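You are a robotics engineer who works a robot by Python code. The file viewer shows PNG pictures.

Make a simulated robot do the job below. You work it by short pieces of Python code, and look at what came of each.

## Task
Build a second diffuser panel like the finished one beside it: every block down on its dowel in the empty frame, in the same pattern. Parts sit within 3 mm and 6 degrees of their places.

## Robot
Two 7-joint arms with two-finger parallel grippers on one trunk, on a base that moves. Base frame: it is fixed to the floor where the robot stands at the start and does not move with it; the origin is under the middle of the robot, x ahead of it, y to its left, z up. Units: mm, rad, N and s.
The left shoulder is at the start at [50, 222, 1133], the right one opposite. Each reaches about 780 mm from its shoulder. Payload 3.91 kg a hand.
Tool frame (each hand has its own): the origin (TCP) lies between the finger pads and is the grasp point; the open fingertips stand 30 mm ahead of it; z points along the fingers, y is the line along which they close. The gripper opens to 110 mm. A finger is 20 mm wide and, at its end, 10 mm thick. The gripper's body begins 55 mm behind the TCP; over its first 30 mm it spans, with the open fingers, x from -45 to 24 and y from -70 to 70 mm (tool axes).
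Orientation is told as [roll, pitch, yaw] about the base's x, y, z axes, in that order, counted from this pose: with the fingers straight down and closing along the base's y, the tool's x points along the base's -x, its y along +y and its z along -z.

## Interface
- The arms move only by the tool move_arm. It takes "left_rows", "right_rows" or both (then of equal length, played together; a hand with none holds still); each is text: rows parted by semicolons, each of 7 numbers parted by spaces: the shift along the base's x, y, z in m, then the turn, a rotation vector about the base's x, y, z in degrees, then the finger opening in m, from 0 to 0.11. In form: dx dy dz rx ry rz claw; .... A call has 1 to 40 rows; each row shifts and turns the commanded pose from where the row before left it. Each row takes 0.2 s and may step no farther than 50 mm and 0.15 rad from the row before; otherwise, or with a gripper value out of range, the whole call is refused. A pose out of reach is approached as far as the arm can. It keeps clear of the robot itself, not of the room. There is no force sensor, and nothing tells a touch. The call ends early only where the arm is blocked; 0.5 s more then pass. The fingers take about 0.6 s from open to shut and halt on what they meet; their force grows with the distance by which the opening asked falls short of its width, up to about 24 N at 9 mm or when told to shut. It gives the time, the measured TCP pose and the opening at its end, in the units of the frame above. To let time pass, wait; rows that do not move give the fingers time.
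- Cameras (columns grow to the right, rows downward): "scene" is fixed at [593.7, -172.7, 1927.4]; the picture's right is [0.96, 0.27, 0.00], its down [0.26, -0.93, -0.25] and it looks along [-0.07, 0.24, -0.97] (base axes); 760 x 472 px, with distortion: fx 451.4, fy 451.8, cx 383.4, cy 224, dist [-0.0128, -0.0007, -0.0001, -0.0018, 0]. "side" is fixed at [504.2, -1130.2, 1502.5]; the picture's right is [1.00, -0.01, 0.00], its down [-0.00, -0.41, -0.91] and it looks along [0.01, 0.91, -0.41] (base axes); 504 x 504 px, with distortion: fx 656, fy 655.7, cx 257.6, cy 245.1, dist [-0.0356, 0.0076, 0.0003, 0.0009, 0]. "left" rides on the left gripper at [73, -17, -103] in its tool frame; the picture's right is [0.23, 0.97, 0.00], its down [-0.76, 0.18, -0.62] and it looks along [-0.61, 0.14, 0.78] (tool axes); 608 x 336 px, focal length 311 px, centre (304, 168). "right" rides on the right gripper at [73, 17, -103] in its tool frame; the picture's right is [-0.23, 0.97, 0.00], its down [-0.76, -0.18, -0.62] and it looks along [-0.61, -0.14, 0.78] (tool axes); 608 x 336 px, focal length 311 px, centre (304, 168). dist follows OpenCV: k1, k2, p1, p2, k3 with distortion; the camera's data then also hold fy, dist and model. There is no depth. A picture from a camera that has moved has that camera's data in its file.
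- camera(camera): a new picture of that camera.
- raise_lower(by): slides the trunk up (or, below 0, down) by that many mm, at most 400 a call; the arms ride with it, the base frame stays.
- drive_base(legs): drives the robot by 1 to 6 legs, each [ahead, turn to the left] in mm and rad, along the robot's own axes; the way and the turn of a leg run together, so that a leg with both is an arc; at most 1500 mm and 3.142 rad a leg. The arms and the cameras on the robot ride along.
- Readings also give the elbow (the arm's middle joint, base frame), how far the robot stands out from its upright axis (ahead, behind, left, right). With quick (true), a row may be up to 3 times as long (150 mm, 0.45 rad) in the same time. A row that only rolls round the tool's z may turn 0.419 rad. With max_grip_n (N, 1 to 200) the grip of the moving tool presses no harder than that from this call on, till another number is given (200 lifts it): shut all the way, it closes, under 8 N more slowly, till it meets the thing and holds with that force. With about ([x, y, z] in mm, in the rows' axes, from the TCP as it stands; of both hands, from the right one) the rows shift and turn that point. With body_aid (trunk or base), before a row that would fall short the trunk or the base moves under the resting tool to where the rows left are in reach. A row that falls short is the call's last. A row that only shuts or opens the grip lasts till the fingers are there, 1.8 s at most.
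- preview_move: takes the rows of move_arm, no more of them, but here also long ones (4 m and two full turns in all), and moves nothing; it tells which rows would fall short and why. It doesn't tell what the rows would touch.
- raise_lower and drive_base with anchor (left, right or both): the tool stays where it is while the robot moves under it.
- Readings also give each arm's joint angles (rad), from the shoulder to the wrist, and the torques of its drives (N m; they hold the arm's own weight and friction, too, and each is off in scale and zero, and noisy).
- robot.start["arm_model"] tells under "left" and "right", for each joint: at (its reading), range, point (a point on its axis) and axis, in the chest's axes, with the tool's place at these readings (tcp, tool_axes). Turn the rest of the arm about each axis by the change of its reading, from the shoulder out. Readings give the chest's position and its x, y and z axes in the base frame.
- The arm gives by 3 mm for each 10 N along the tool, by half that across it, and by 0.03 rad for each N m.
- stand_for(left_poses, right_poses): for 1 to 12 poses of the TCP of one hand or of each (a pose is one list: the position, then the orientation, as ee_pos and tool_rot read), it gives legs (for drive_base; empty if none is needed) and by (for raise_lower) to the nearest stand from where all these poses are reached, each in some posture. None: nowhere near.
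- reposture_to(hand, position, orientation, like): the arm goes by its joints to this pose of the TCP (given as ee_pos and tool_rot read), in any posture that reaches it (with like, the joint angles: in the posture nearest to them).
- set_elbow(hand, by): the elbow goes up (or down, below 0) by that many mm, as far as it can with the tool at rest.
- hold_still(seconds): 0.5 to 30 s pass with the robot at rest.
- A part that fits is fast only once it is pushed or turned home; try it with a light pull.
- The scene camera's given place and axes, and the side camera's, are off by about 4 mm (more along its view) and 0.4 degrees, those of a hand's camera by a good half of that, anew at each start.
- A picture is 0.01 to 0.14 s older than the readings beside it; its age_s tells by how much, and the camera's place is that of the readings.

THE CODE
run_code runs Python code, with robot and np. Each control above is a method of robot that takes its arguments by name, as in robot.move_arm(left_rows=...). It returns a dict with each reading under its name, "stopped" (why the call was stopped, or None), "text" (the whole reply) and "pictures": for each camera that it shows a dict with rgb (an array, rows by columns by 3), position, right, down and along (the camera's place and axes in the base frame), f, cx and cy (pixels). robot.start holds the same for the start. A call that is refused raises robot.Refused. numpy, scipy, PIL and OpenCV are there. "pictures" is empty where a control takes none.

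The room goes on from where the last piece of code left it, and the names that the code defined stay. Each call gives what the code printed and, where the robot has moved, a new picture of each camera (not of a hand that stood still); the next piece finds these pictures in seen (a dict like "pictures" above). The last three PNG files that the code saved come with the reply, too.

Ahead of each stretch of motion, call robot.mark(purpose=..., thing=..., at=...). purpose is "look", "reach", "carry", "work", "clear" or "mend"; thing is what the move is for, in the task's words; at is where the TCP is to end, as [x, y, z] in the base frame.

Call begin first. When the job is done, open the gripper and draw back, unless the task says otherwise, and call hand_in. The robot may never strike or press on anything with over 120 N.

Request:
begin()

```text
The code runs in /workdir/runs/start0.
clock: 0.0
left_ee_pos: [275.4, 293.9, 1181.9]
left_tool_rot: [-0.001, -0.002, 0.003]
left_gripper_width: 110.2
left_joint angles: [0.084, 2.147, 0.532, 2.058, -0.761, 1.754, -2.435]
left_joint torques: [4.32, 6.74, 3.63, -3.56, 0.03, 0.01, -0.03]
left_elbow: [56.8, 466.3, 1306.2]
right_ee_pos: [289.2, -312.3, 1102.4]
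right_tool_rot: [-0.001, 0.001, 0.0]
right_gripper_width: 110.1
right_joint angles: [0.086, 2.049, 0.311, 2.199, -0.955, 1.585, -2.45]
right_joint torques: [6.21, 9.99, 3.98, -2.06, 0.12, -0.1, 0.05]
right_elbow: [57.9, -481.2, 1276.0]
trunk travel left (down, up): [-375.0, 107.0]
robot x, y, heading: [3.4, -3.4, -0.001]
stands out: [337.0, 293.0, 541.0, 558.0]
chest position: [0.1, -0.2, 1132.8]
chest axes: [[1.0, 0.0, 0.0], [0.0, 1.0, 0.0], [0.0, 0.0, 1.0]]
at 0 s; pictures: scene, right, left, side
```

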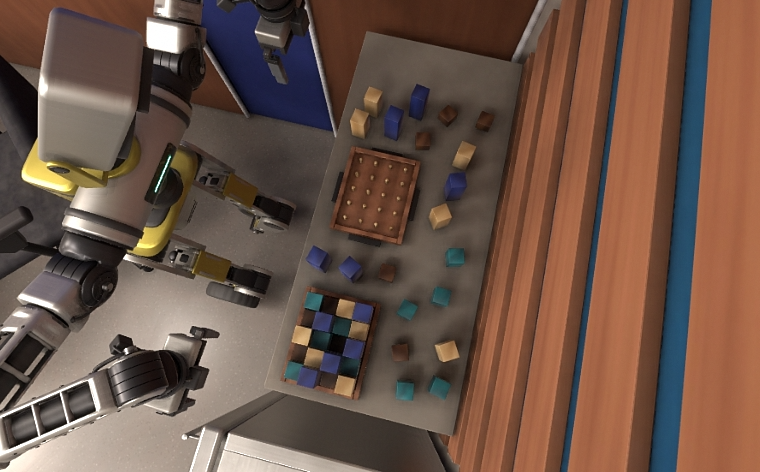

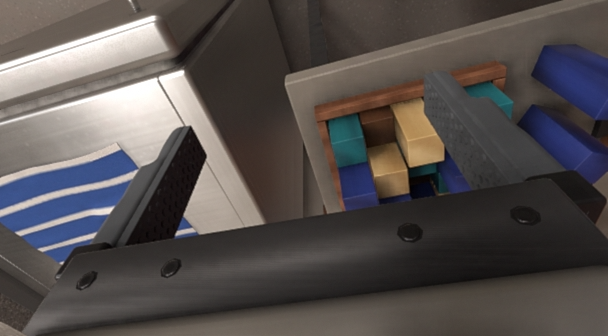

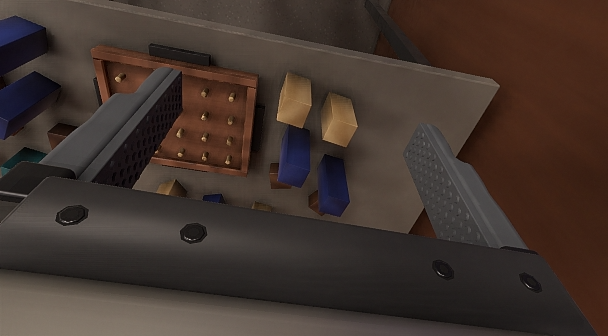

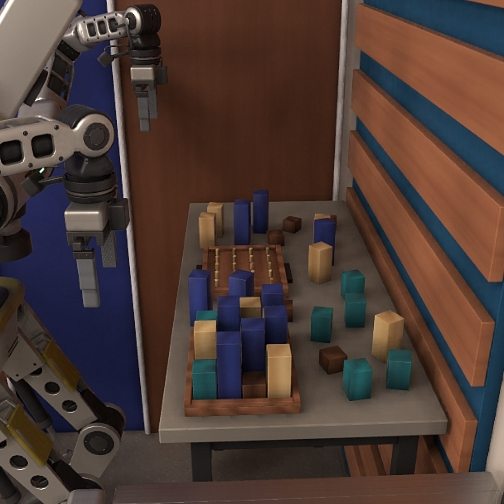

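```python
import numpy as np, cv2
from PIL import Image
S=robot.start
print(S.keys())
print(S['text'])
for k,p in S['pictures'].items():
    print(k,{a:(b if a!='rgb' else b.shape) for a,b in p.items()})
print(S['arm_model'])
def crop(img,x0,y0,x1,y1,s,name,gain=1.0):
    c=img[y0:y1,x0:x1]
    c=cv2.resize(c,None,fx=s,fy=s,interpolation=cv2.INTER_CUBIC)
    c=np.clip(255*(c/255.)**(1/gain),0,255).astype(np.uint8)
    Image.fromarray(c).save(name)
P0=S['pictures']
crop(P0['scene']['rgb'],260,230,490,440,5,'a.png',1.4)
crop(P0['scene']['rgb'],310,60,520,270,5,'b.png',1.4)
crop(P0['side']['rgb'],150,180,450,440,4,'c.png',1.4)
```

```text
dict_keys(['stopped', 'text', 'clock', 'left_ee_pos', 'left_tool_rot', 'left_gripper_width', 'left_joint angles', 'left_joint torques', 'left_elbow', 'right_ee_pos', 'right_tool_rot', 'right_gripper_width', 'right_joint angles', 'right_joint torques', 'right_elbow', 'trunk travel left (down, up)', 'robot x, y, heading', 'stands out', 'chest position', 'chest axes', 'pictures', 'arm_model'])
clock: 0.0
left_ee_pos: [275.4, 293.9, 1181.9]
left_tool_rot: [-0.001, -0.002, 0.003]
left_gripper_width: 110.2
left_joint angles: [0.084, 2.147, 0.532, 2.058, -0.761, 1.754, -2.435]
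left_joint torques: [4.32, 6.74, 3.63, -3.56, 0.03, 0.01, -0.03]
left_elbow: [56.8, 466.3, 1306.2]
right_ee_pos: [289.2, -312.3, 1102.4]
right_tool_rot: [-0.001, 0.001, 0.0]
right_gripper_width: 110.1
right_joint angles: [0.086, 2.049, 0.311, 2.199, -0.955, 1.585, -2.45]
right_joint torques: [6.21, 9.99, 3.98, -2.06, 0.12, -0.1, 0.05]
right_elbow: [57.9, -481.2, 1276.0]
trunk travel left (down, up): [-375.0, 107.0]
robot x, y, heading: [3.4, -3.4, -0.001]
stands out: [337.0, 293.0, 541.0, 558.0]
chest position: [0.1, -0.2, 1132.8]
chest axes: [[1.0, 0.0, 0.0], [0.0, 1.0, 0.0], [0.0, 0.0, 1.0]]
scene {'position': array([ 593.7, -172.7, 1927.4]), 'right': array([0.9621, 0.2726, 0.    ]), 'down': array([ 0.2641, -0.9321, -0.2478]), 'along': array([-0.0676,  0.2384, -0.9688]), 'f': 451.4, 'cx': 383.4, 'cy': 224.0, 'fy': 451.8, 'dist': array([-0.0128, -0.0007, -0.0001, -0.0018,  0.    ]), 'model': 'radial', 'age_s': 0.029, 'rgb': (472, 760, 3)}
right {'position': array([ 217.5, -295.6, 1203.9]), 'right': array([ 2.286e-01,  9.735e-01, -1.000e-04]), 'down': array([ 0.7607, -0.1785,  0.624 ]), 'along': array([ 0.6075, -0.1426, -0.7815]), 'f': 311.0, 'cx': 304.0, 'cy': 168.0, 'age_s': 0.044, 'rgb': (336, 608, 3)}
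left {'position': array([ 202.1,  278.3, 1283.2]), 'right': array([-2.285e-01,  9.735e-01, -6.000e-04]), 'down': array([0.7605, 0.1788, 0.6242]), 'along': array([ 0.6078,  0.1422, -0.7812]), 'f': 311.0, 'cx': 304.0, 'cy': 168.0, 'age_s': 0.04, 'rgb': (336, 608, 3)}
side {'position': array([  504.2, -1130.2,  1502.5]), 'right': array([ 1.    , -0.0058,  0.    ]), 'down': array([-0.0024, -0.4115, -0.9114]), 'along': array([ 0.0053,  0.9114, -0.4115]), 'f': 656.0, 'cx': 257.6, 'cy': 245.1, 'fy': 655.7, 'dist': array([-0.0356,  0.0076,  0.0003,  0.0009,  0.    ]), 'model': 'radial', 'age_s': 0.017, 'rgb': (504, 504, 3)}
{'left': {'at': [0.08395, 2.14675, 0.53163, 2.05844, -0.76114, 1.75458, -2.43543], 'range': [[-1.15192, 2.96706], [-0.40143, 2.56563], [-2.56563, 2.56563], [0.03491, 2.51327], [-2.86234, 2.86234], [-2.00713, 2.00713], [-3.00197, 3.00197]], 'point': [[50.0, 157.8, 0.0], [50.0, 222.2, 0.0], [45.9, 297.1, 48.5], [52.9, 466.3, 171.4], [128.8, 419.8, 202.6], [275.4, 295.1, 238.6], [275.5, 295.1, 183.6]], 'axis': [[0.0, -1.0, 0.0], [0.9965, 0.0, 0.0838], [0.0456, -0.8387, -0.5427], [0.5657, 0.4695, -0.6779], [-0.7487, 0.6369, -0.1838], [0.6479, 0.7617, 0.0002], [-0.0008, 0.0005, 1.0]], 'slides': [False, False, False, False, False, False, False], 'tcp': [275.6, 295.0, 48.6], 'tool_axes': [[-1.0, -0.0013, -0.0008], [-0.0013, 1.0, -0.0005], [0.0008, -0.0005, -1.0]]}, 'right': {'at': [0.085, 2.04867, 0.31137, 2.19929, -0.95539, 1.58528, -2.45079], 'range': [[-1.15192, 2.96706], [-0.40143, 2.56563], [-2.56563, 2.56563], [0.03491, 2.51327], [-2.86234, 2.86234], [-2.00713, 2.00713], [-3.00197, 3.00197]], 'point': [[50.0, -157.8, 0.0], [50.0, -222.2, 0.0], [46.5, -301.5, 40.9], [56.9, -483.7, 143.4], [138.2, -437.8, 156.4], [289.3, -313.2, 159.3], [289.4, -313.2, 104.3]],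 'axis': [[0.0, -1.0, 0.0], [-0.9964, 0.0, -0.0849], [-0.0391, -0.888, 0.4582], [-0.377, 0.4378, 0.8162], [0.7715, 0.636, 0.0153], [-0.6361, 0.7716, -0.0004], [0.0009, 0.0001, -1.0]], 'slides': [False, False, False, False, False, False, False], 'tcp': [289.5, -313.2, -30.7], 'tool_axes': [[-1.0, 0.0014, -0.0009], [0.0014, 1.0, 0.0001], [0.0009, 0.0001, -1.0]]}}
at 0 s; pictures: a.png, b.png, c.png
```

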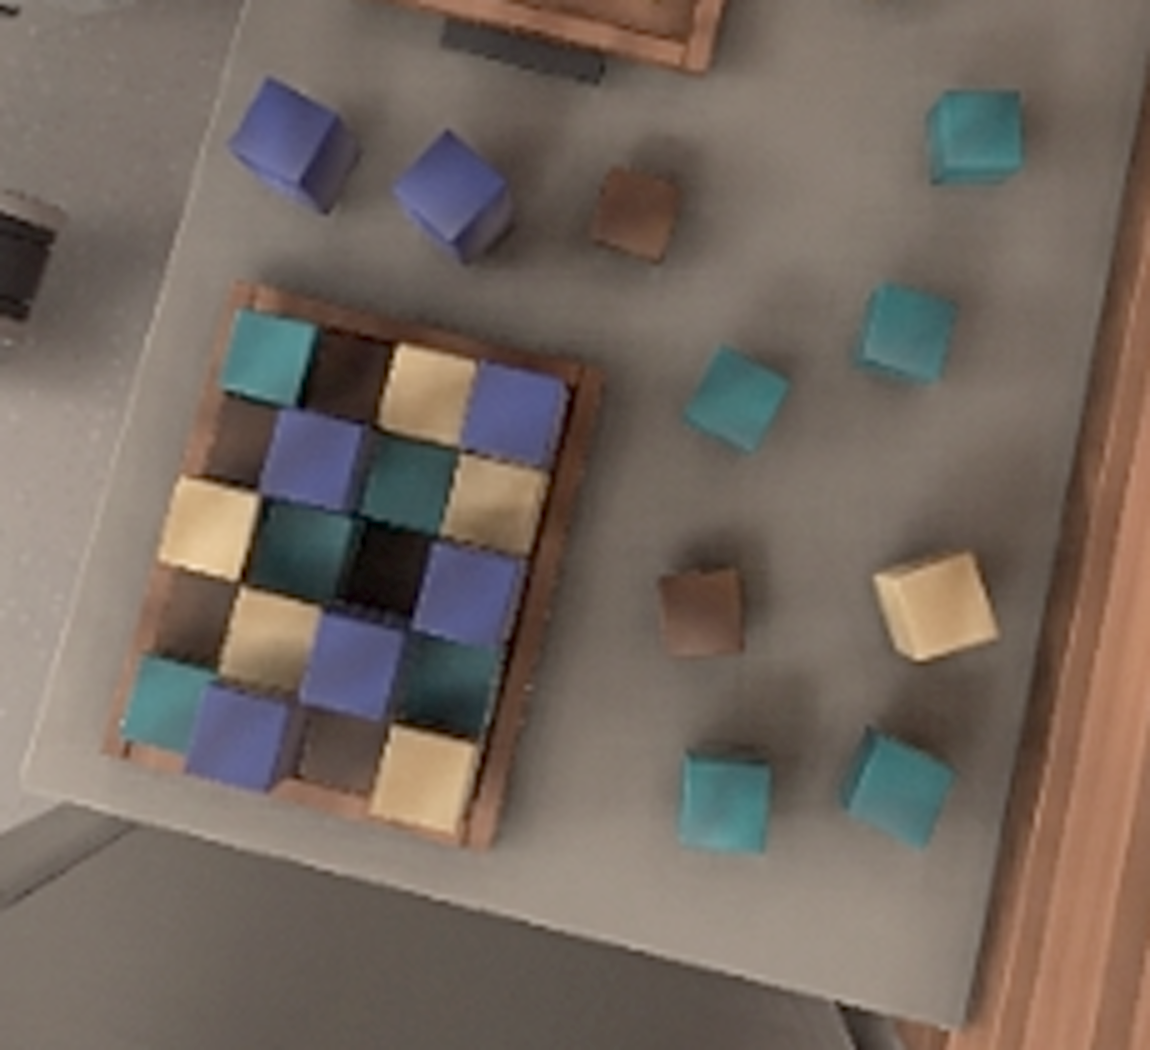

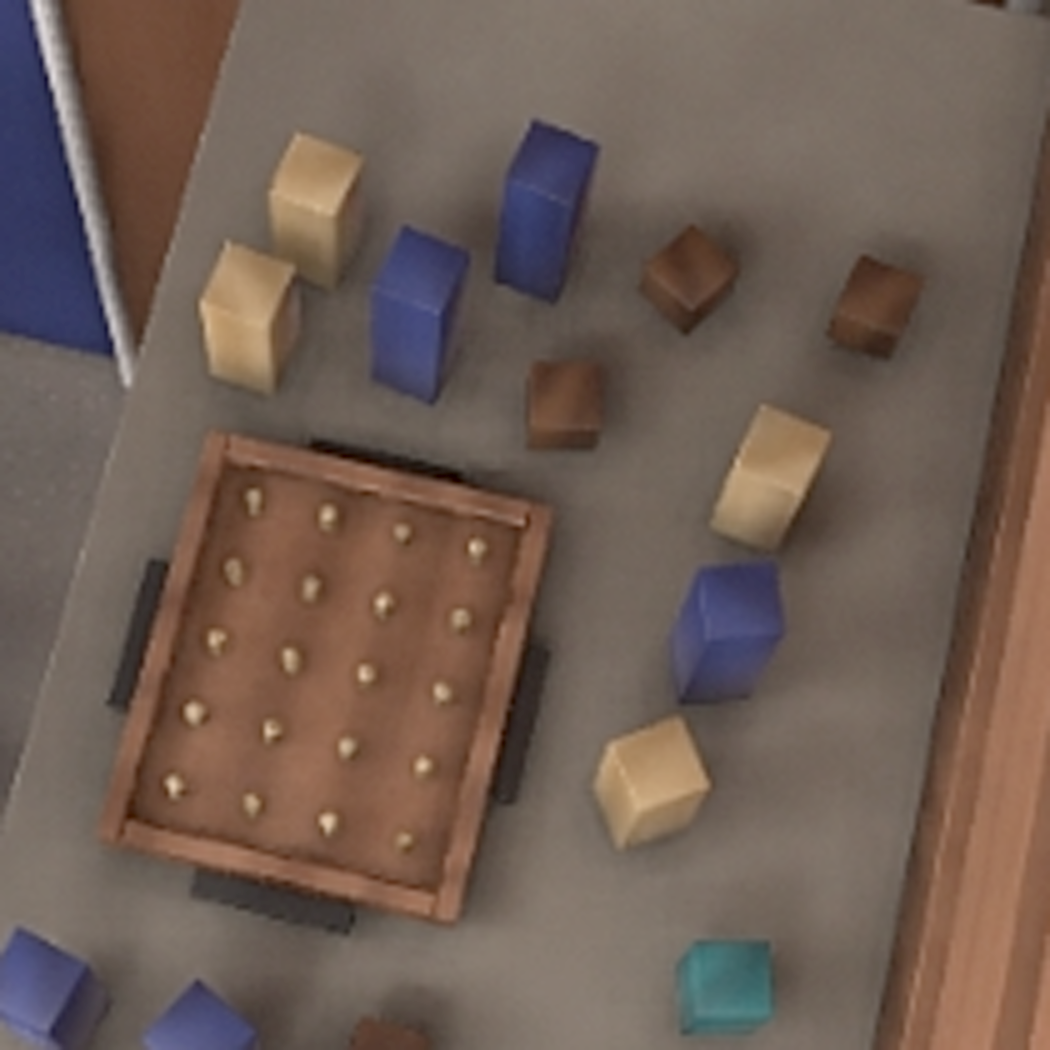

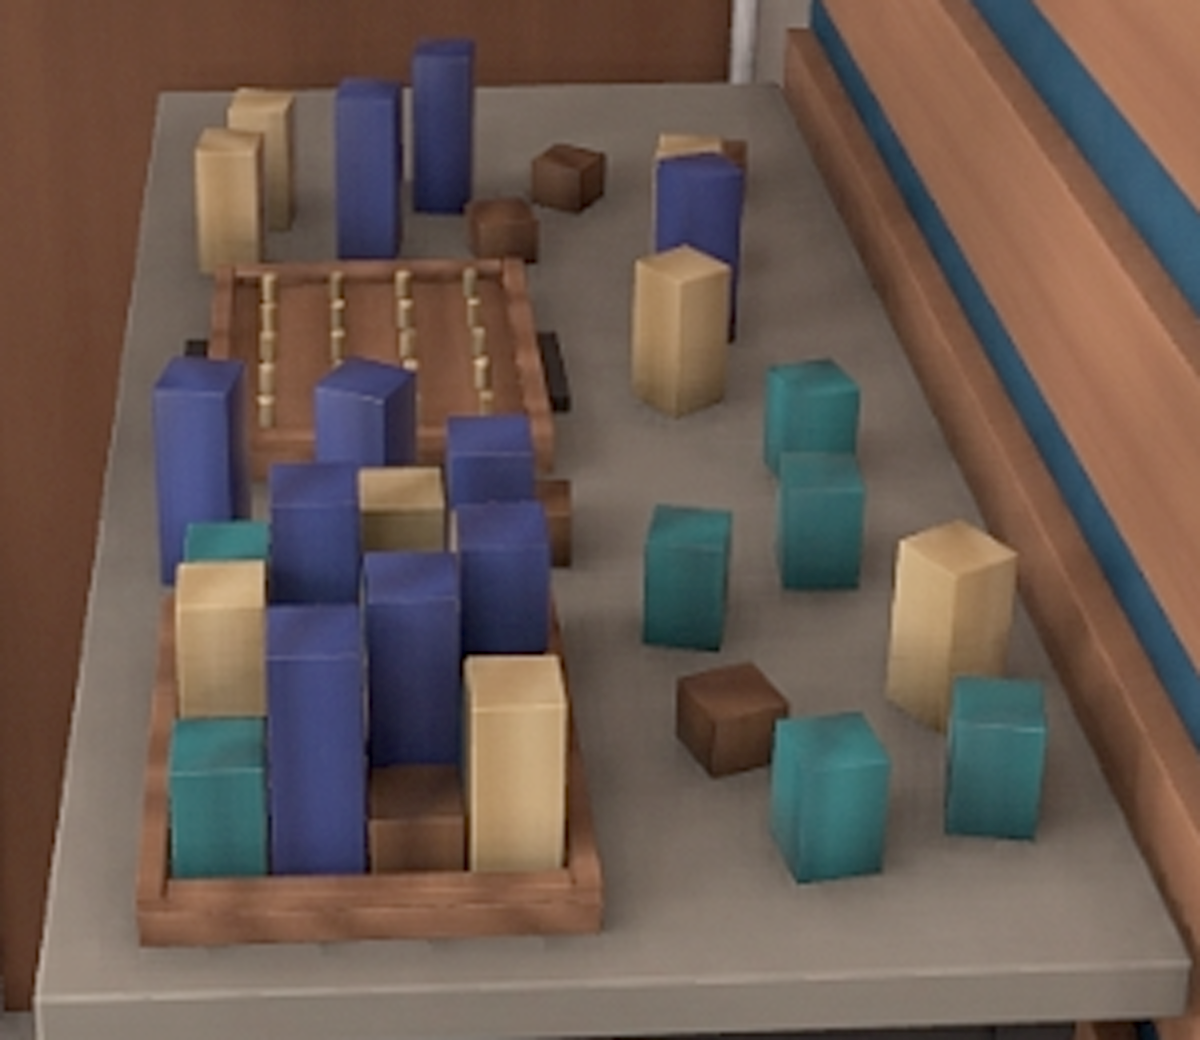

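```python
from scipy.spatial.transform import Rotation as Rot
from scipy.optimize import least_squares
def camR(c): 
    M=np.array([c['right'],c['down'],c['along']],float)
    U,_,Vt=np.linalg.svd(M); return U@Vt
def Kof(c): return np.array([[c['f'],0,c['cx']],[0,c.get('fy',c['f']),c['cy']],[0,0,1.]])
def proj(c,X):
    X=np.atleast_2d(np.array(X,float))
    Y=(X-c['position'])@camR(c).T
    x=Y[:,0]/Y[:,2]; y=Y[:,1]/Y[:,2]
    if 'dist' in c:
        k1,k2,p1,p2,k3=c['dist']; r2=x*x+y*y
        rad=1+k1*r2+k2*r2**2+k3*r2**3
        x,y=x*rad+2*p1*x*y+p2*(r2+2*x*x), y*rad+p1*(r2+2*y*y)+2*p2*x*y
    return np.stack([c['f']*x+c['cx'],c.get('fy',c['f'])*y+c['cy']],1)
def ray(c,uv):
    uv=np.atleast_2d(np.array(uv,float))
    n=cv2.undistortPoints(uv.reshape(-1,1,2),Kof(c),np.array(c.get('dist',np.zeros(5)),float)).reshape(-1,2)
    d=np.c_[n,np.ones(len(n))]@camR(c)
    return d/np.linalg.norm(d,axis=1,keepdims=True)
def onz(c,uv,z):
    d=ray(c,uv); t=(z-c['position'][2])/d[:,2]
    return c['position']+d*t[:,None]
def tri(obs):
    A=np.zeros((3,3));b=np.zeros(3)
    for c,uv in obs:
        d=ray(c,uv)[0];M=np.eye(3)-np.outer(d,d);A+=M;b+=M@c['position']
    X=np.linalg.solve(A,b)
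    return X,[np.round(proj(c,X)[0]-uv,1) for c,uv in obs]
def un(x,y,x0,y0,s): return np.array([x0+(x+.5)/s-.5,y0+(y+.5)/s-.5])
sc=P0['scene'];sd=P0['side']
A=lambda x,y:un(x,y,260,230,5);B=lambda x,y:un(x,y,310,60,5);C=lambda x,y:un(x,y,150,180,4)
np.set_printoptions(precision=1,suppress=True,linewidth=150)
for n,a,c in [('tab near',A(22,785),C(37,1000)),('tab far',A(962,1028),C(1188,960)),
  ('fr',A(104,752),C(139,910)),('fr2',A(490,848),C(601,900)),
  ('tan top',A(458,833),C(565,704)),('tan top2',A(372,812),C(470,708)),('blue top',A(187,770),C(268,658)),('blue top',A(272,791),C(362,656)),
  ('teal top',A(123,735),C(170,770)),('efr',B(208,432),C(217,264)),('efr',B(553,508),C(523,259))]:
    print(n,*tri([(sc,a),(sd,c)]))
r=robot.camera(camera='scene')
print(r.keys()); 
d=r['pictures']['scene']['rgb'].astype(int)-sc['rgb']; print(d.std())
crop(P0['left']['rgb'],0,0,400,240,3,'a.png',1.5)
crop(P0['right']['rgb'],270,0,608,230,3,'b.png',1.5)
```

```text
tab near [ 360.6 -346.6  843.9] [array([-0.3, -0.1]), array([0.4, 0.1])]
tab far [ 797.5 -329.6  846.5] [array([0.4, 0.2]), array([-0.7,  0. ])]
fr [ 396.7 -319.9  865.1] [array([0.1, 0. ]), array([-0.1, -0. ])]
fr2 [ 574.  -311.9  862.9] [array([0., 0.]), array([-0., -0.])]
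tan top [ 560.1 -299.2  944.3] [array([-0.5, -0.2]), array([0.7, 0. ])]
tan top2 [ 524.  -301.1  944. ] [array([-0.3, -0.1]), array([0.5, 0. ])]
blue top [ 449.  -303.1  967.6] [array([-0.4, -0.1]), array([0.6, 0.1])]
blue top [ 484.1 -301.4  967.3] [array([-0.5, -0.2]), array([0.8, 0.1])]
teal top [ 410.7 -303.9  918. ] [array([-0.5, -0.1]), array([0.7, 0.1])]
efr [387.2 259.4 874.1] [array([0.1, 0. ]), array([-0.1, -0. ])]
efr [565.1 267.7 873.1] [array([0.2, 0.1]), array([-0.2, -0. ])]
dict_keys(['stopped', 'text', 'taken', 'pictures'])
1.2212867026204557
at 0 s; pictures: a.png, b.png
```

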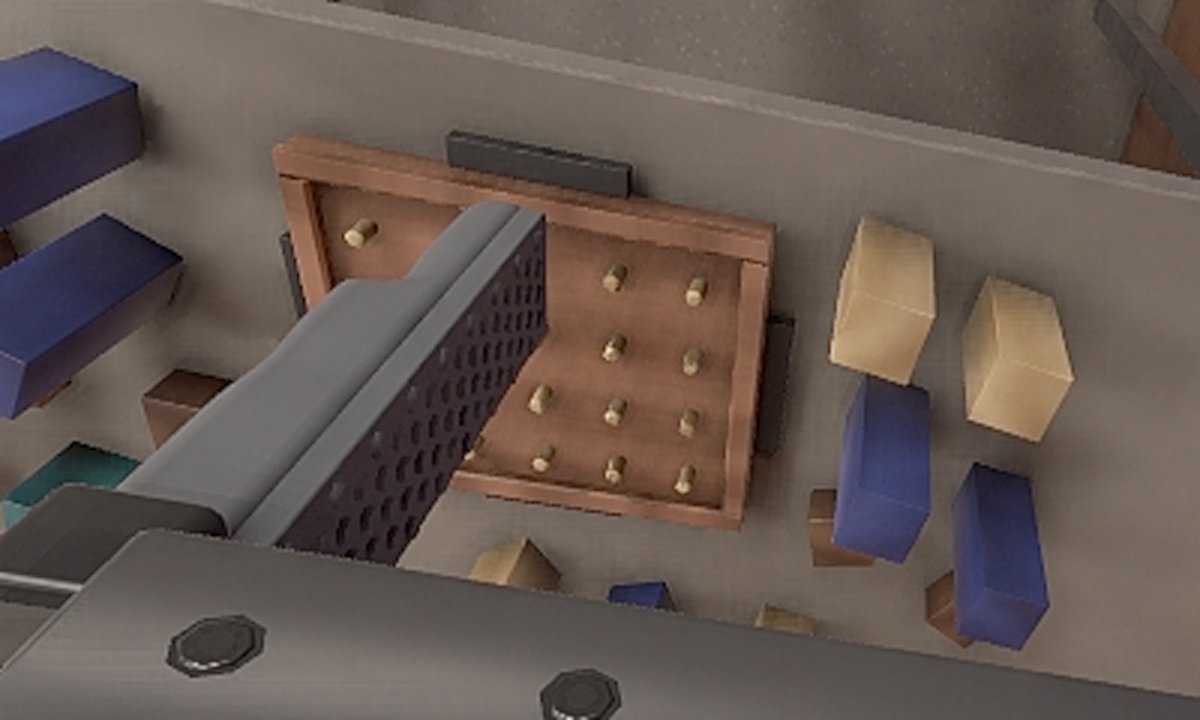

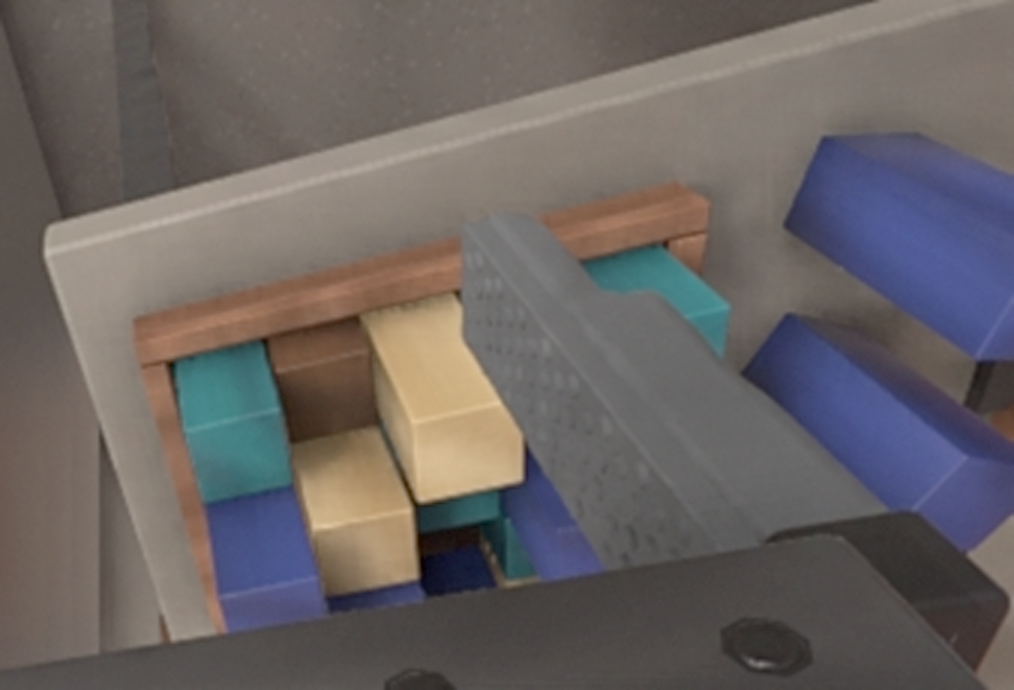

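```python
tops={'U1':(A,[(270,78),(338,117),(300,183),(232,145)]),'U2':(A,[(448,130),(507,183),(453,242),(394,188)]),
'B1':(A,[(610,166),(682,180),(665,250),(592,238)]),'T1':(A,[(946,90),(1022,90),(1024,168),(946,170)]),
'T2':(A,[(884,282),(958,300),(940,378),(865,360)]),'T3':(A,[(724,345),(791,383),(752,452),(684,413)]),
'B2':(A,[(661,580),(741,573),(745,654),(667,659)]),'N1':(A,[(897,572),(974,550),(999,638),(918,660)]),
'T4':(A,[(686,760),(768,765),(765,852),(680,848)]),'T5':(A,[(878,735),(953,770),(922,848),(847,812)]),
'N2':(B,[(298,133),(363,155),(337,215),(271,195)]),'N3':(B,[(228,243),(295,264),(268,325),(201,304)]),
'U3':(B,[(408,226),(471,254),(440,314),(374,287)]),'U4':(B,[(535,120),(600,146),(572,203),(506,178)]),
'B3':(B,[(694,225),(738,267),(688,308),(645,266)]),'B4':(B,[(866,255),(922,277),(897,332),(838,308)]),
'B5':(B,[(535,362),(600,362),(597,425),(530,425)]),'N4':(B,[(765,404),(831,432),(800,490),(735,463)]),
'U5':(B,[(702,566),(778,561),(783,635),(705,640)]),'N5':(B,[(612,742),(682,715),(711,785),(640,812)])}
H0={'B':35,'T':60,'N':85,'U':110}
init={}
for n,(F,cs) in tops.items():
    X=onz(sc,[F(*c) for c in cs],850+H0[n[0]])
    c=X.mean(0); e=np.roll(X,-1,0)-X
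    ang=np.angle(np.exp(4j*np.arctan2(e[:,1],e[:,0])).sum())/4
    init[n]=(c[0],c[1],ang)
    print(n,c,round(np.degrees(ang),1),np.linalg.norm(e,axis=1))
dw=[[(254,494),(328,512),(402,530),(477,547)],[(233,566),(310,584),(384,602),(460,619)],[(215,638),(290,655),(366,674),(442,692)],[(195,712),(271,729),(347,747),(423,765)],[(174,785),(252,803),(328,822),(405,840)]]
D=onz(sc,[B(*c) for r in dw for c in r],875).reshape(5,4,3)
print(D[:,:,:2].reshape(5,8)); print(D.mean((0,1)), (D[:,3]-D[:,0]).mean(0)/3,(D[0]-D[4]).mean(0)/4)
L=lambda x,y:un(x,y,0,0,3); Rr=lambda x,y:un(x,y,270,0,3)
lf=P0['left'];rt=P0['right']
for n,o in [('efr',[(sc,B(208,432)),(sd,C(217,264)),(lf,L(770,243))]),('efr',[(sc,B(553,508)),(sd,C(523,259)),(lf,L(740,529))]),
 ('d00',[(sc,B(254,494)),(sd,C(269,277)),(lf,L(695,298))]),('d03',[(sc,B(477,547)),(sd,C(470,272)),(lf,L(684,486))]),('d40',[(sc,B(174,785)),(lf,L(353,239))]),
 ('tab',[(sc,A(22,785)),(sd,C(37,1000)),(rt,Rr(47,255))]),
 ('U4top',[(sc,B(572,203)),(lf,L(964,637))]),('U4top',[(sc,B(600,146)),(lf,L(1020,648))]),('N3top',[(sc,B(268,325)),(lf,L(831,360))]),('N3bot',[(sc,B(211,377)),(lf,L(863,216))])]:
    print(n,*tri(o))
```

```text
U1 [406.  -42.6 960. ] -12.7 [34.8 32.8 34.4 33.4]
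U2 [482.2 -46.  960. ] -26.1 [34.8 34.3 34.9 34.1]
B1 [560.  -22.8 885. ] 3.8 [34.2 33.6 34.2 34.6]
T1 [703.9  51.8 910. ] 15.4 [35.  36.2 35.6 37.1]
T2 [693.9 -45.5 910. ] 1.4 [34.  35.8 34.2 35.9]
T3 [626.8 -95.7 910. ] -14.4 [34.1 34.9 34.4 34.9]
B2 [ 637.9 -190.3  885. ] 19.5 [35.9 34.8 34.6 33.9]
N1 [ 734.  -156.9  935. ] 29.9 [34.4 37.3 35.7 36.8]
T4 [ 666.2 -262.5  910. ] 12.5 [35.1 35.1 36.1 35.6]
T5 [ 736.6 -236.4  910. ] -8.6 [34.8 34.5 34.7 34.2]
N2 [411.  379.7 935. ] -4.5 [34.2 35.1 34.1 36.4]
N3 [395.1 313.8 935. ] -4.3 [34.5 34.8 34.3 34.9]
U3 [477.7 331.  960. ] -9.9 [33.2 34.5 34.  35.7]
U4 [522.4 403.3 960. ] -8.5 [33.9 33.6 33.9 34.4]
B3 [599.5 409.5 885. ] -32.4 [32.  35.  31.5 34.7]
B4 [695.9 421.6 885. ] -9.6 [30.5 34.  32.1 33.7]
B5 [555.5 324.  885. ] 13.5 [32.7 34.4 33.5 34.4]
N4 [663.5 301.6 935. ] -10.5 [34.  33.8 33.1 34.1]
U5 [661.  211.5 960. ] 18.1 [34.9 35.6 35.5 35.5]
N5 [645.5 134.6 935. ] 36.4 [35.  35.5 35.2 35.2]
[[418.9 233.3 457.2 234.2 495.3 235.  533.5 236.5]
 [419.8 193.8 459.1 195.1 496.9 196.1 535.3 197.8]
 [422.1 155.4 460.  157.  498.5 157.8 536.8 159. ]
 [423.7 116.4 461.7 118.2 499.8 119.5 537.7 120.8]
 [424.6  78.3 463.4  80.  501.3  80.9 539.4  82.4]]
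[479.3 157.4 875. ] [38.2  1.3  0. ] [-1.5 38.6  0. ]
efr [386.8 256.1 875.8] [array([-0.5,  0.9]), array([-0.4, -0.1]), array([1.4, 1.6])]
efr [563.9 263.5 874.3] [array([-0.7,  1.2]), array([-0.6,  0.2]), array([1.6, 2. ])]
d00 [419.  226.9 881.5] [array([-0.8,  1.3]), array([-0.2, -0.4]), array([2.1, 1.6])]
d03 [532.9 230.4 881.7] [array([-0.8,  1.2]), array([-0.4,  0. ]), array([1.7, 1.7])]
d40 [424.1  74.5 883.6] [array([-1. ,  0.5]), array([1.5, 1.6])]
tab [ 362.  -349.8  847.8] [array([-0.6,  1.7]), array([ 0.9, -0.5]), array([ 2.3, -2. ])]
U4top [535.9 384.7 955.5] [array([-0.4,  0.8]), array([1. , 0.8])]
U4top [541.  417.7 952.8] [array([-0.6,  1.5]), array([1.9, 1.4])]
N3top [408.4 293.1 932.1] [array([-1.1,  1.2]), array([2.2, 2.2])]
N3bot [373.9 295.8 852.2] [array([-0.8,  0.7]), array([1.3, 1.5])]
at 0 s; pictures: none, as the robot has not moved
```

```python
lib=r'''
import numpy as np, cv2
from PIL import Image
from scipy.spatial.transform import Rotation as Rot
from scipy import ndimage as ndi
PAT=['TBNU','BUTN','NTBU','BNUT','TUBN']
def Rz(a): 
    c,s=np.cos(a),np.sin(a); return np.array([[c,-s,0],[s,c,0],[0,0,1.]])
R0=np.diag([-1.,1,-1])
def toolR(rpy): return Rot.from_euler('xyz',rpy).as_matrix()@R0
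def rv(v): return cv2.Rodrigues(np.array(v,float))[0]
def cellxy(P,i,j,f='F'):
    return (Rz(P[f+'.a'])@np.array([(j-1.5)*P['p'],(2-i)*P['p'],0]))[:2]+[P[f+'.x'],P[f+'.y']]
def body(P,pic,key):
    # -> centre, R, half
    k=key[0]
    if k=='blk':
        n=key[1];h=P['h'+n[0]]
        return np.array([P[n+'.x'],P[n+'.y'],P['zt']+h/2]),Rz(P[n+'.a']),np.array([P['w']/2,P['w']/2,h/2])
    if k=='ref':
        i,j=key[1:];h=P['h'+PAT[i][j]]
        return np.r_[cellxy(P,i,j,'G'),P['zt']+P['fl']+h/2],Rz(P['G.a']),np.array([P['w']/2,P['w']/2,h/2])
    if k=='put':
        i,j=key[1:];h=P['h'+PAT[i][j]];n='c%d%d'%(i,j)
        return np.r_[cellxy(P,i,j)+[P[n+'.x'],P[n+'.y']],P['zt']+P['fl']+h/2+P[n+'.z']],Rz(P['F.a']+P[n+'.a']),np.array([P['w']/2,P['w']/2,h/2])
    if k=='dow':
        i,j=key[1:]
        return np.r_[cellxy(P,i,j),P['zt']+P['fl']+P['dh']/2],np.eye(3),np.array([P['dr'],P['dr'],P['dh']/2])
    if k=='rim':
        f,s=key[1:];R=Rz(P[f+'.a']);ox=2*P['p']+P['gap']+P['rt'];oy=2.5*P['p']+P['gap']+P['rt'];t=P['rt']/2
        c,hf={0:([-ox+t,0],[t,oy]),1:([ox-t,0],[t,oy]),2:([0,-oy+t],[ox,t]),3:([0,oy-t],[ox,t])}[s]
        return np.array([P[f+'.x'],P[f+'.y'],P['zt']+P['rh']/2])+R@np.r_[c,0],R,np.r_[hf,P['rh']/2]
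    if k=='held':
        n=key[1];h=P['h'+n[0]];hand=key[2]
        pos,R=toolpose(P,pic,hand)
        Rl=rv([P[n+'.hrx'],P[n+'.hry'],P[n+'.hrz']])
        return pos+R@(np.array([P[n+'.hx'],P[n+'.hy'],P[n+'.hz']])+Rl@np.array([0,0,h/2])),R@Rl,np.array([P['w']/2,P['w']/2,h/2])
def toolpose(P,pic,hand):
    pos,R=pic['tool'][hand][:2]
    n=pic['pose'][hand]
    if n+'.tx' in P:
        pos=pos+[P[n+'.tx'],P[n+'.ty'],P[n+'.tz']];R=rv([P[n+'.rx'],P[n+'.ry'],P[n+'.rz']])@R
    return pos,R
def nomcam(hand):
    s=-1 if hand=='left' else 1
    p=np.array([73,17.*s,-103]);return p
def camof(P,pic):
    c=pic['cam'];n=pic['name']
    dt=np.array([P[n+'.tx'],P[n+'.ty'],P[n+'.tz']]);dR=rv([P[n+'.rx'],P[n+'.ry'],P[n+'.rz']])
    if n in('left','right'):
        pos,R=toolpose(P,pic,n)
        return pos+R@(pic['pl']+dt),dR@pic['Rl']@R.T
    return c['position']+dt,dR@pic['R']
def pj(pic,cp,X):
    c=pic['cam'];Y=(X-cp[0])@cp[1].T
    z=np.maximum(Y[:,2],1.)
    x=Y[:,0]/z; y=Y[:,1]/z
    if 'dist' in c:
        k1,k2,p1,p2,k3=c['dist']; r2=x*x+y*y
        rad=1+k1*r2+k2*r2**2
        x,y=x*rad+2*p1*x*y+p2*(r2+2*x*x), y*rad+p1*(r2+2*y*y)+2*p2*x*y
    return np.stack([c['f']*x+c['cx']+P_off[0],c.get('fy',c['f'])*y+c['cy']+P_off[1]],1)
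P_off=[0.,0.]
def hidden(o,X,bodies,grow=0.):
    hid=np.zeros(len(X),bool)
    for c,R,h in bodies:
        ol=(o-c)@R; d=(X-o)@R
        d=np.where(np.abs(d)<1e-9,1e-9,d)
        t1=(-h-grow-ol)/d;t2=(h+grow-ol)/d
        tn=np.minimum(t1,t2).max(1);tf=np.maximum(t1,t2).min(1)
        hid|=(tn<tf)&(tn<1-(0.6+grow*3)/np.linalg.norm(d,axis=1))&(tf>0)
    return hid
def fingers(P,pic):
    out=[]
    for hand in('left','right'):
        pos,R=toolpose(P,pic,hand);g=pic['tool'][hand][2]/2
        for s in(-1,1):
            out.append((pos+R@np.array([0,s*(g+6),12]),R,np.array([13,8,22.])))
            out.append((pos+R@np.array([0,s*(g+10),-25]),R,np.array([14,13,32.])))
        if pic['name']!=hand: 
            out.append((pos+R@np.array([0,0,-110]),R,np.array([60,75,58.])))
            out.append((pos+R@np.array([75,0,-110]),R,np.array([30,40,30.])))
            el=pic['elbow'][hand];wr=pos+R@np.array([0,0,-190.])
            for t in np.linspace(0,1,6): out.append((wr+(el-wr)*t,np.eye(3),np.array([60,60,60.])))
    return out
def samples(P,pic,step=2.5):
    cp=camof(P,pic);o=cp[0]
    bs={k:body(P,pic,k) for k in pic['keys']}
    fg=fingers(P,pic);out=[]
    H,W=pic['img'].shape[:2]
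    for k,(c,R,h) in bs.items():
        ol=(o-c)@R;locs=[];tans=[];sil=[]
        if ((c-o)@cp[1][2])<30: continue
        sc=pic['cam']['f']/np.linalg.norm(ol)
        if k[0]=='dow':
            if h[0]*sc<2.0: continue
            a=np.arctan2(ol[1],ol[0])
            n=max(2,int(2*h[2]*sc*np.hypot(*ol[:2])/np.linalg.norm(ol)/1.5))
            for s in(-1,1):
                for z in np.linspace(-.7,.7,n): locs.append([np.cos(a+s*np.pi/2),np.sin(a+s*np.pi/2),z]);tans.append([0,0,1]);sil.append(1)
            for b in np.linspace(-1,1,5)+a+np.pi: locs.append([np.cos(b),np.sin(b),1]);tans.append([-np.sin(b),np.cos(b),0]);sil.append(1)
        else:
          for ax in range(3):
            u,v=[a for a in range(3) if a!=ax]
            for su in(-1,1):
                for sv in(-1,1):
                    fu=(su*ol[u]-h[u]);fv=(sv*ol[v]-h[v])
                    if fu<=0 and fv<=0: continue
                    if k[0] in('ref','put','rim') and ax!=2 and ((v==2 and sv<0)) : continue
                    if k[0]=='rim' and ax==2: continue
                    e=np.zeros((2,3));e[:,u]=su;e[:,v]=sv;e[:,ax]=[-1,1]
                    q=pj(pic,cp,c+(e*h)@R.T);Ln=np.linalg.norm(q[0]-q[1])
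                    if Ln<7 or Ln>3000: continue
                    # skip if an adjacent visible face is very thin in the picture
                    thin=False
                    for (f_,a_,b_) in((fu,u,v),(fv,v,u)):
                        e2=e.copy();e2[:,b_]*=-1
                        q2=pj(pic,cp,c+(e2*h)@R.T);tt=(q[1]-q[0])/Ln
                        wd=abs(np.cross(np.r_[tt,0],np.r_[q2.mean(0)-q.mean(0),0])[2])
                        if f_>0 and wd<3.0: thin=True
                    if thin: continue
                    n=min(int((Ln-4)/step)+1,24);m=1-min(0.8,5/Ln)
                    if k[0]=='rim': m=0.8
                    for t in np.linspace(-m,m,n):
                        l=e[0].copy();l[ax]=t;locs.append(l);tn=np.zeros(3);tn[ax]=1;tans.append(tn);sil.append(fu<=0 or fv<=0)
        if not locs: continue
        locs=np.array(locs);tans=np.array(tans,float);sil=np.array(sil,bool)
        X=c+(locs*h)@R.T;q=pj(pic,cp,X);t=pj(pic,cp,X+tans@R.T*0.5)-q;t/=np.linalg.norm(t,axis=1,keepdims=True)+1e-9
        ok=(q[:,0]>4)&(q[:,0]<W-5)&(q[:,1]>4)&(q[:,1]<H-5)
        if pic['name']=='left': ok&=q[:,1]<BODY(q[:,0])
        if pic['name']=='right': ok&=q[:,1]<BODY(607-q[:,0])
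        if not ok.any(): continue
        ok&=~hidden(o,X,[b for kk,b in bs.items() if kk!=k],0.0)
        ok&=~hidden(o,X,fg)
        if k[0] in('ref','put'): ok&=X[:,2]>P['zt']+P['fl']+2
        if ok.any(): out.append(dict(key=k,loc=locs[ok],q=q[ok],n=np.c_[-t[ok,1],t[ok,0]],sil=sil[ok]))
    return out
def BODY(u): return np.where(u<48,205-u*0.6,173+(u-48)*0.153)-3
def measure(P,pic,rng=2.5,thr=3.0):
    S=samples(P,pic);im=pic['img'];out=[]
    ts=np.arange(-rng-0.75,rng+0.76,0.25)
    for s in S:
        q,n=s['q'],s['n'];t=np.c_[n[:,1],-n[:,0]]
        prof=0
        for o in(-.8,0,.8):
            pts=q[:,None,:]+ts[None,:,None]*n[:,None,:]+o*t[:,None,:]
            prof=prof+cv2.remap(im,pts[...,0].astype(np.float32),pts[...,1].astype(np.float32),cv2.INTER_CUBIC)/3
        g=np.linalg.norm(prof[:,4:]-prof[:,:-4],axis=2);tg=ts[2:-2]
        gw=g*np.exp(-0.5*(tg/(rng*0.8))**2)
        pk=np.zeros_like(g,bool);pk[:,1:-1]=(g[:,1:-1]>=g[:,:-2])&(g[:,1:-1]>g[:,2:])
        i=np.argmax(gw*pk,1);ok=pk[np.arange(len(i)),i];i=np.clip(i,1,len(tg)-2);r=np.arange(len(i))
        a,b,c=g[r,i-1],g[r,i],g[r,i+1]
        d=tg[i]+0.25*0.5*(a-c)/np.minimum(a-2*b+c,-1e-6)
        ok&=(b>thr)&(np.abs(d)<rng)
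        if ok.any():
            w=np.clip(b/12,0.25,1)*np.where(s['sil'],1,0.6)
            if s['key'][0]=='rim': w*=0.5
            out.append(dict(key=s['key'],loc=s['loc'][ok],n=n[ok],m=(q+d[:,None]*n)[ok],w=w[ok]))
    pic['meas']=out
class Rec(dict):
    def __getitem__(s,k): s.used.add(k); return dict.__getitem__(s,k)
def res1(P,pic,cp,m):
    c,R,h=body(P,pic,m['key'])
    return ((pj(pic,cp,c+(m['loc']*h)@R.T)-m['m'])*m['n']).sum(1)
def solve(P,pics,prior,free,iters=2,sig=0.8,cauchy=0.4):
    free=[k for k in free];idx={k:i for i,k in enumerate(free)};N=len(free)
    for it in range(iters):
        Hm=np.zeros((N,N));g=np.zeros(N);allr=[]
        Q=Rec(P)
        for pic in pics:
            Q.used=set();cp=camof(Q,pic);ck=[k for k in Q.used if k in idx]
            eps=lambda k:1e-4 if (k.endswith('.a') or k[-2:] in('rx','ry','rz')) else 1e-2
            cps={}
            for k in ck:
                v=P[k];P[k]=v+eps(k);cps[k]=camof(P,pic);P[k]=v
            for m in pic['meas']:
                Q.used=set();b0=body(Q,pic,m['key']);bk=[k for k in Q.used if k in idx]
                X0=b0[0]+(m['loc']*b0[2])@b0[1].T
                f=lambda cp_,X:((pj(pic,cp_,X)-m['m'])*m['n']).sum(1)
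                r=f(cp,X0);allr.append(r)
                ks=list(set(ck+bk))
                if not ks: continue
                J=np.zeros((len(r),len(ks)))
                for a,k in enumerate(ks):
                    X=X0
                    if k in bk:
                        v=P[k];P[k]=v+eps(k);b=body(P,pic,m['key']);P[k]=v;X=b[0]+(m['loc']*b[2])@b[1].T
                    J[:,a]=(f(cps.get(k,cp),X)-r)/eps(k)
                w=m['w']**2/sig**2/(1+(r/cauchy)**2)*pic.get('wt',1)
                ii=[idx[k] for k in ks]
                Hm[np.ix_(ii,ii)]+=J.T@(J*w[:,None]);g[ii]+=J.T@(w*r)
        for k,i in idx.items():
            mu,sd=prior.get(k,(P[k],0.3 if (k.endswith('.a') or k[-2:] in('rx','ry','rz')) else 20))
            Hm[i,i]+=1/sd**2;g[i]+=(P[k]-mu)/sd**2
        dx=-np.linalg.solve(Hm,g)
        for k,i in idx.items(): P[k]+=dx[i]
    Cv=np.linalg.inv(Hm)
    allr=np.concatenate(allr)
    return dict(zip(free,np.sqrt(np.diag(Cv)))),(len(allr),float(np.median(np.abs(allr))))
def overlay(P,pic,name=None,box=None,s=2,gain=1.4):
    H,W=pic['img'].shape[:2];x0,y0,x1,y1=box or (0,0,W,H)
    im=cv2.resize(pic['cam']['rgb'][y0:y1,x0:x1],None,fx=s,fy=s,interpolation=cv2.INTER_CUBIC)
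    im=np.ascontiguousarray(np.clip(255*(im/255.)**(1/gain),0,255).astype(np.uint8))
    for sm in samples(P,pic):
        for q in sm['q']:
            p=((q-[x0,y0]+.5)*s-.5)*16
            cv2.circle(im,(int(p[0]),int(p[1])),14,(255,40,40) if sm['key'][0]!='held' else (40,255,40),-1,cv2.LINE_AA,4)
    if name: Image.fromarray(im).save(name)
    return im
'''
open('lib.py','w').write(lib); exec(lib)
P={'zt':849.,'w':35.,'hB':33.,'hT':58.,'hN':83.,'hU':108.,'p':38.,'fl':10.,'dh':20.,'dr':4.,'gap':1.,'rt':11.,'rh':22.,'F.x':479.3,'F.y':157.,'F.a':0.037,'G.x':481.,'G.y':-208.,'G.a':0.042}
for n,(x,y,a) in init.items(): P[n+'.x']=x;P[n+'.y']=y;P[n+'.a']=a
prior={}
SIX=['.tx','.ty','.tz','.rx','.ry','.rz']
for n,(st,sr) in {'scene':(4,.006),'side':(4,.006),'left':(2,.004),'right':(2,.004)}.items():
    for s in SIX: P[n+s]=0.;prior[n+s]=(0,st if s[1]=='t' else sr)
loose=set(init); placed={}; held={'left':None,'right':None}
def keysnow():
    k=[('blk',n) for n in sorted(loose)]+[('ref',i,j) for i in range(5) for j in range(4)]+[('rim',f,s) for f in 'FG' for s in range(4)]
    k+=[(('put' if (i,j) in placed else 'dow'),i,j) for i in range(5) for j in range(4)]
    k+=[('held',n,h) for h,n in held.items() if n]
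    return k
posecount=[0]; lastpose={}
def mkpic(name,cam,rd,img=None):
    pic=dict(name=name,cam=cam,R=camR(cam),keys=keysnow(),tool={},pose={},elbow={})
    pic['img']=(cam['rgb'] if img is None else img).astype(np.float32)
    for h in('left','right'):
        pic['tool'][h]=(np.array(rd[h+'_ee_pos'],float),toolR(rd[h+'_tool_rot']),rd[h+'_gripper_width'])
        pic['elbow'][h]=np.array(rd[h+'_elbow'],float)
        pic['pose'][h]='none'
    if name in('left','right'):
        pos,R=pic['tool'][name][:2]
        pic['pl']=R.T@(cam['position']-pos);pic['Rl']=pic['R']@R
        n='q%d'%posecount[0];posecount[0]+=1;pic['pose'][name]=n
        for s in SIX: P[n+s]=0.;prior[n+s]=(0,0.5 if s[1]=='t' else 0.0015)
    return pic
def snap(name,rd,n=4):
    cs=[robot.camera(camera=name)['pictures'][name] for _ in range(n)]
    img=np.mean([c['rgb'] for c in cs],0); c=dict(cs[-1]); c['rgb']=np.round(img).astype(np.uint8)
    return mkpic(name,c,rd,img)
pics0=[snap(n,S,6) for n in('scene','side','left','right')]
for p in pics0[2:]: print(p['pl'],np.round(p['Rl'],4).tolist())
overlay(P,pics0[0],'a.png',(260,60,520,440),3);overlay(P,pics0[1],'b.png',(150,180,450,440),3);
Image.fromarray(np.vstack([overlay(P,pics0[2]),overlay(P,pics0[3])])).save('c.png')
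```

```text
[  73.1  -15.5 -101.4] [[0.2256, 0.9742, -0.0009], [-0.7623, 0.1759, -0.6229], [-0.6067, 0.1412, 0.7823]]
[  71.8   16.6 -101.4] [[-0.2285, 0.9735, -0.0011], [-0.7601, -0.1792, -0.6246], [-0.6083, -0.1419, 0.781]]
at 0 s; pictures: a.png, b.png, c.png
```

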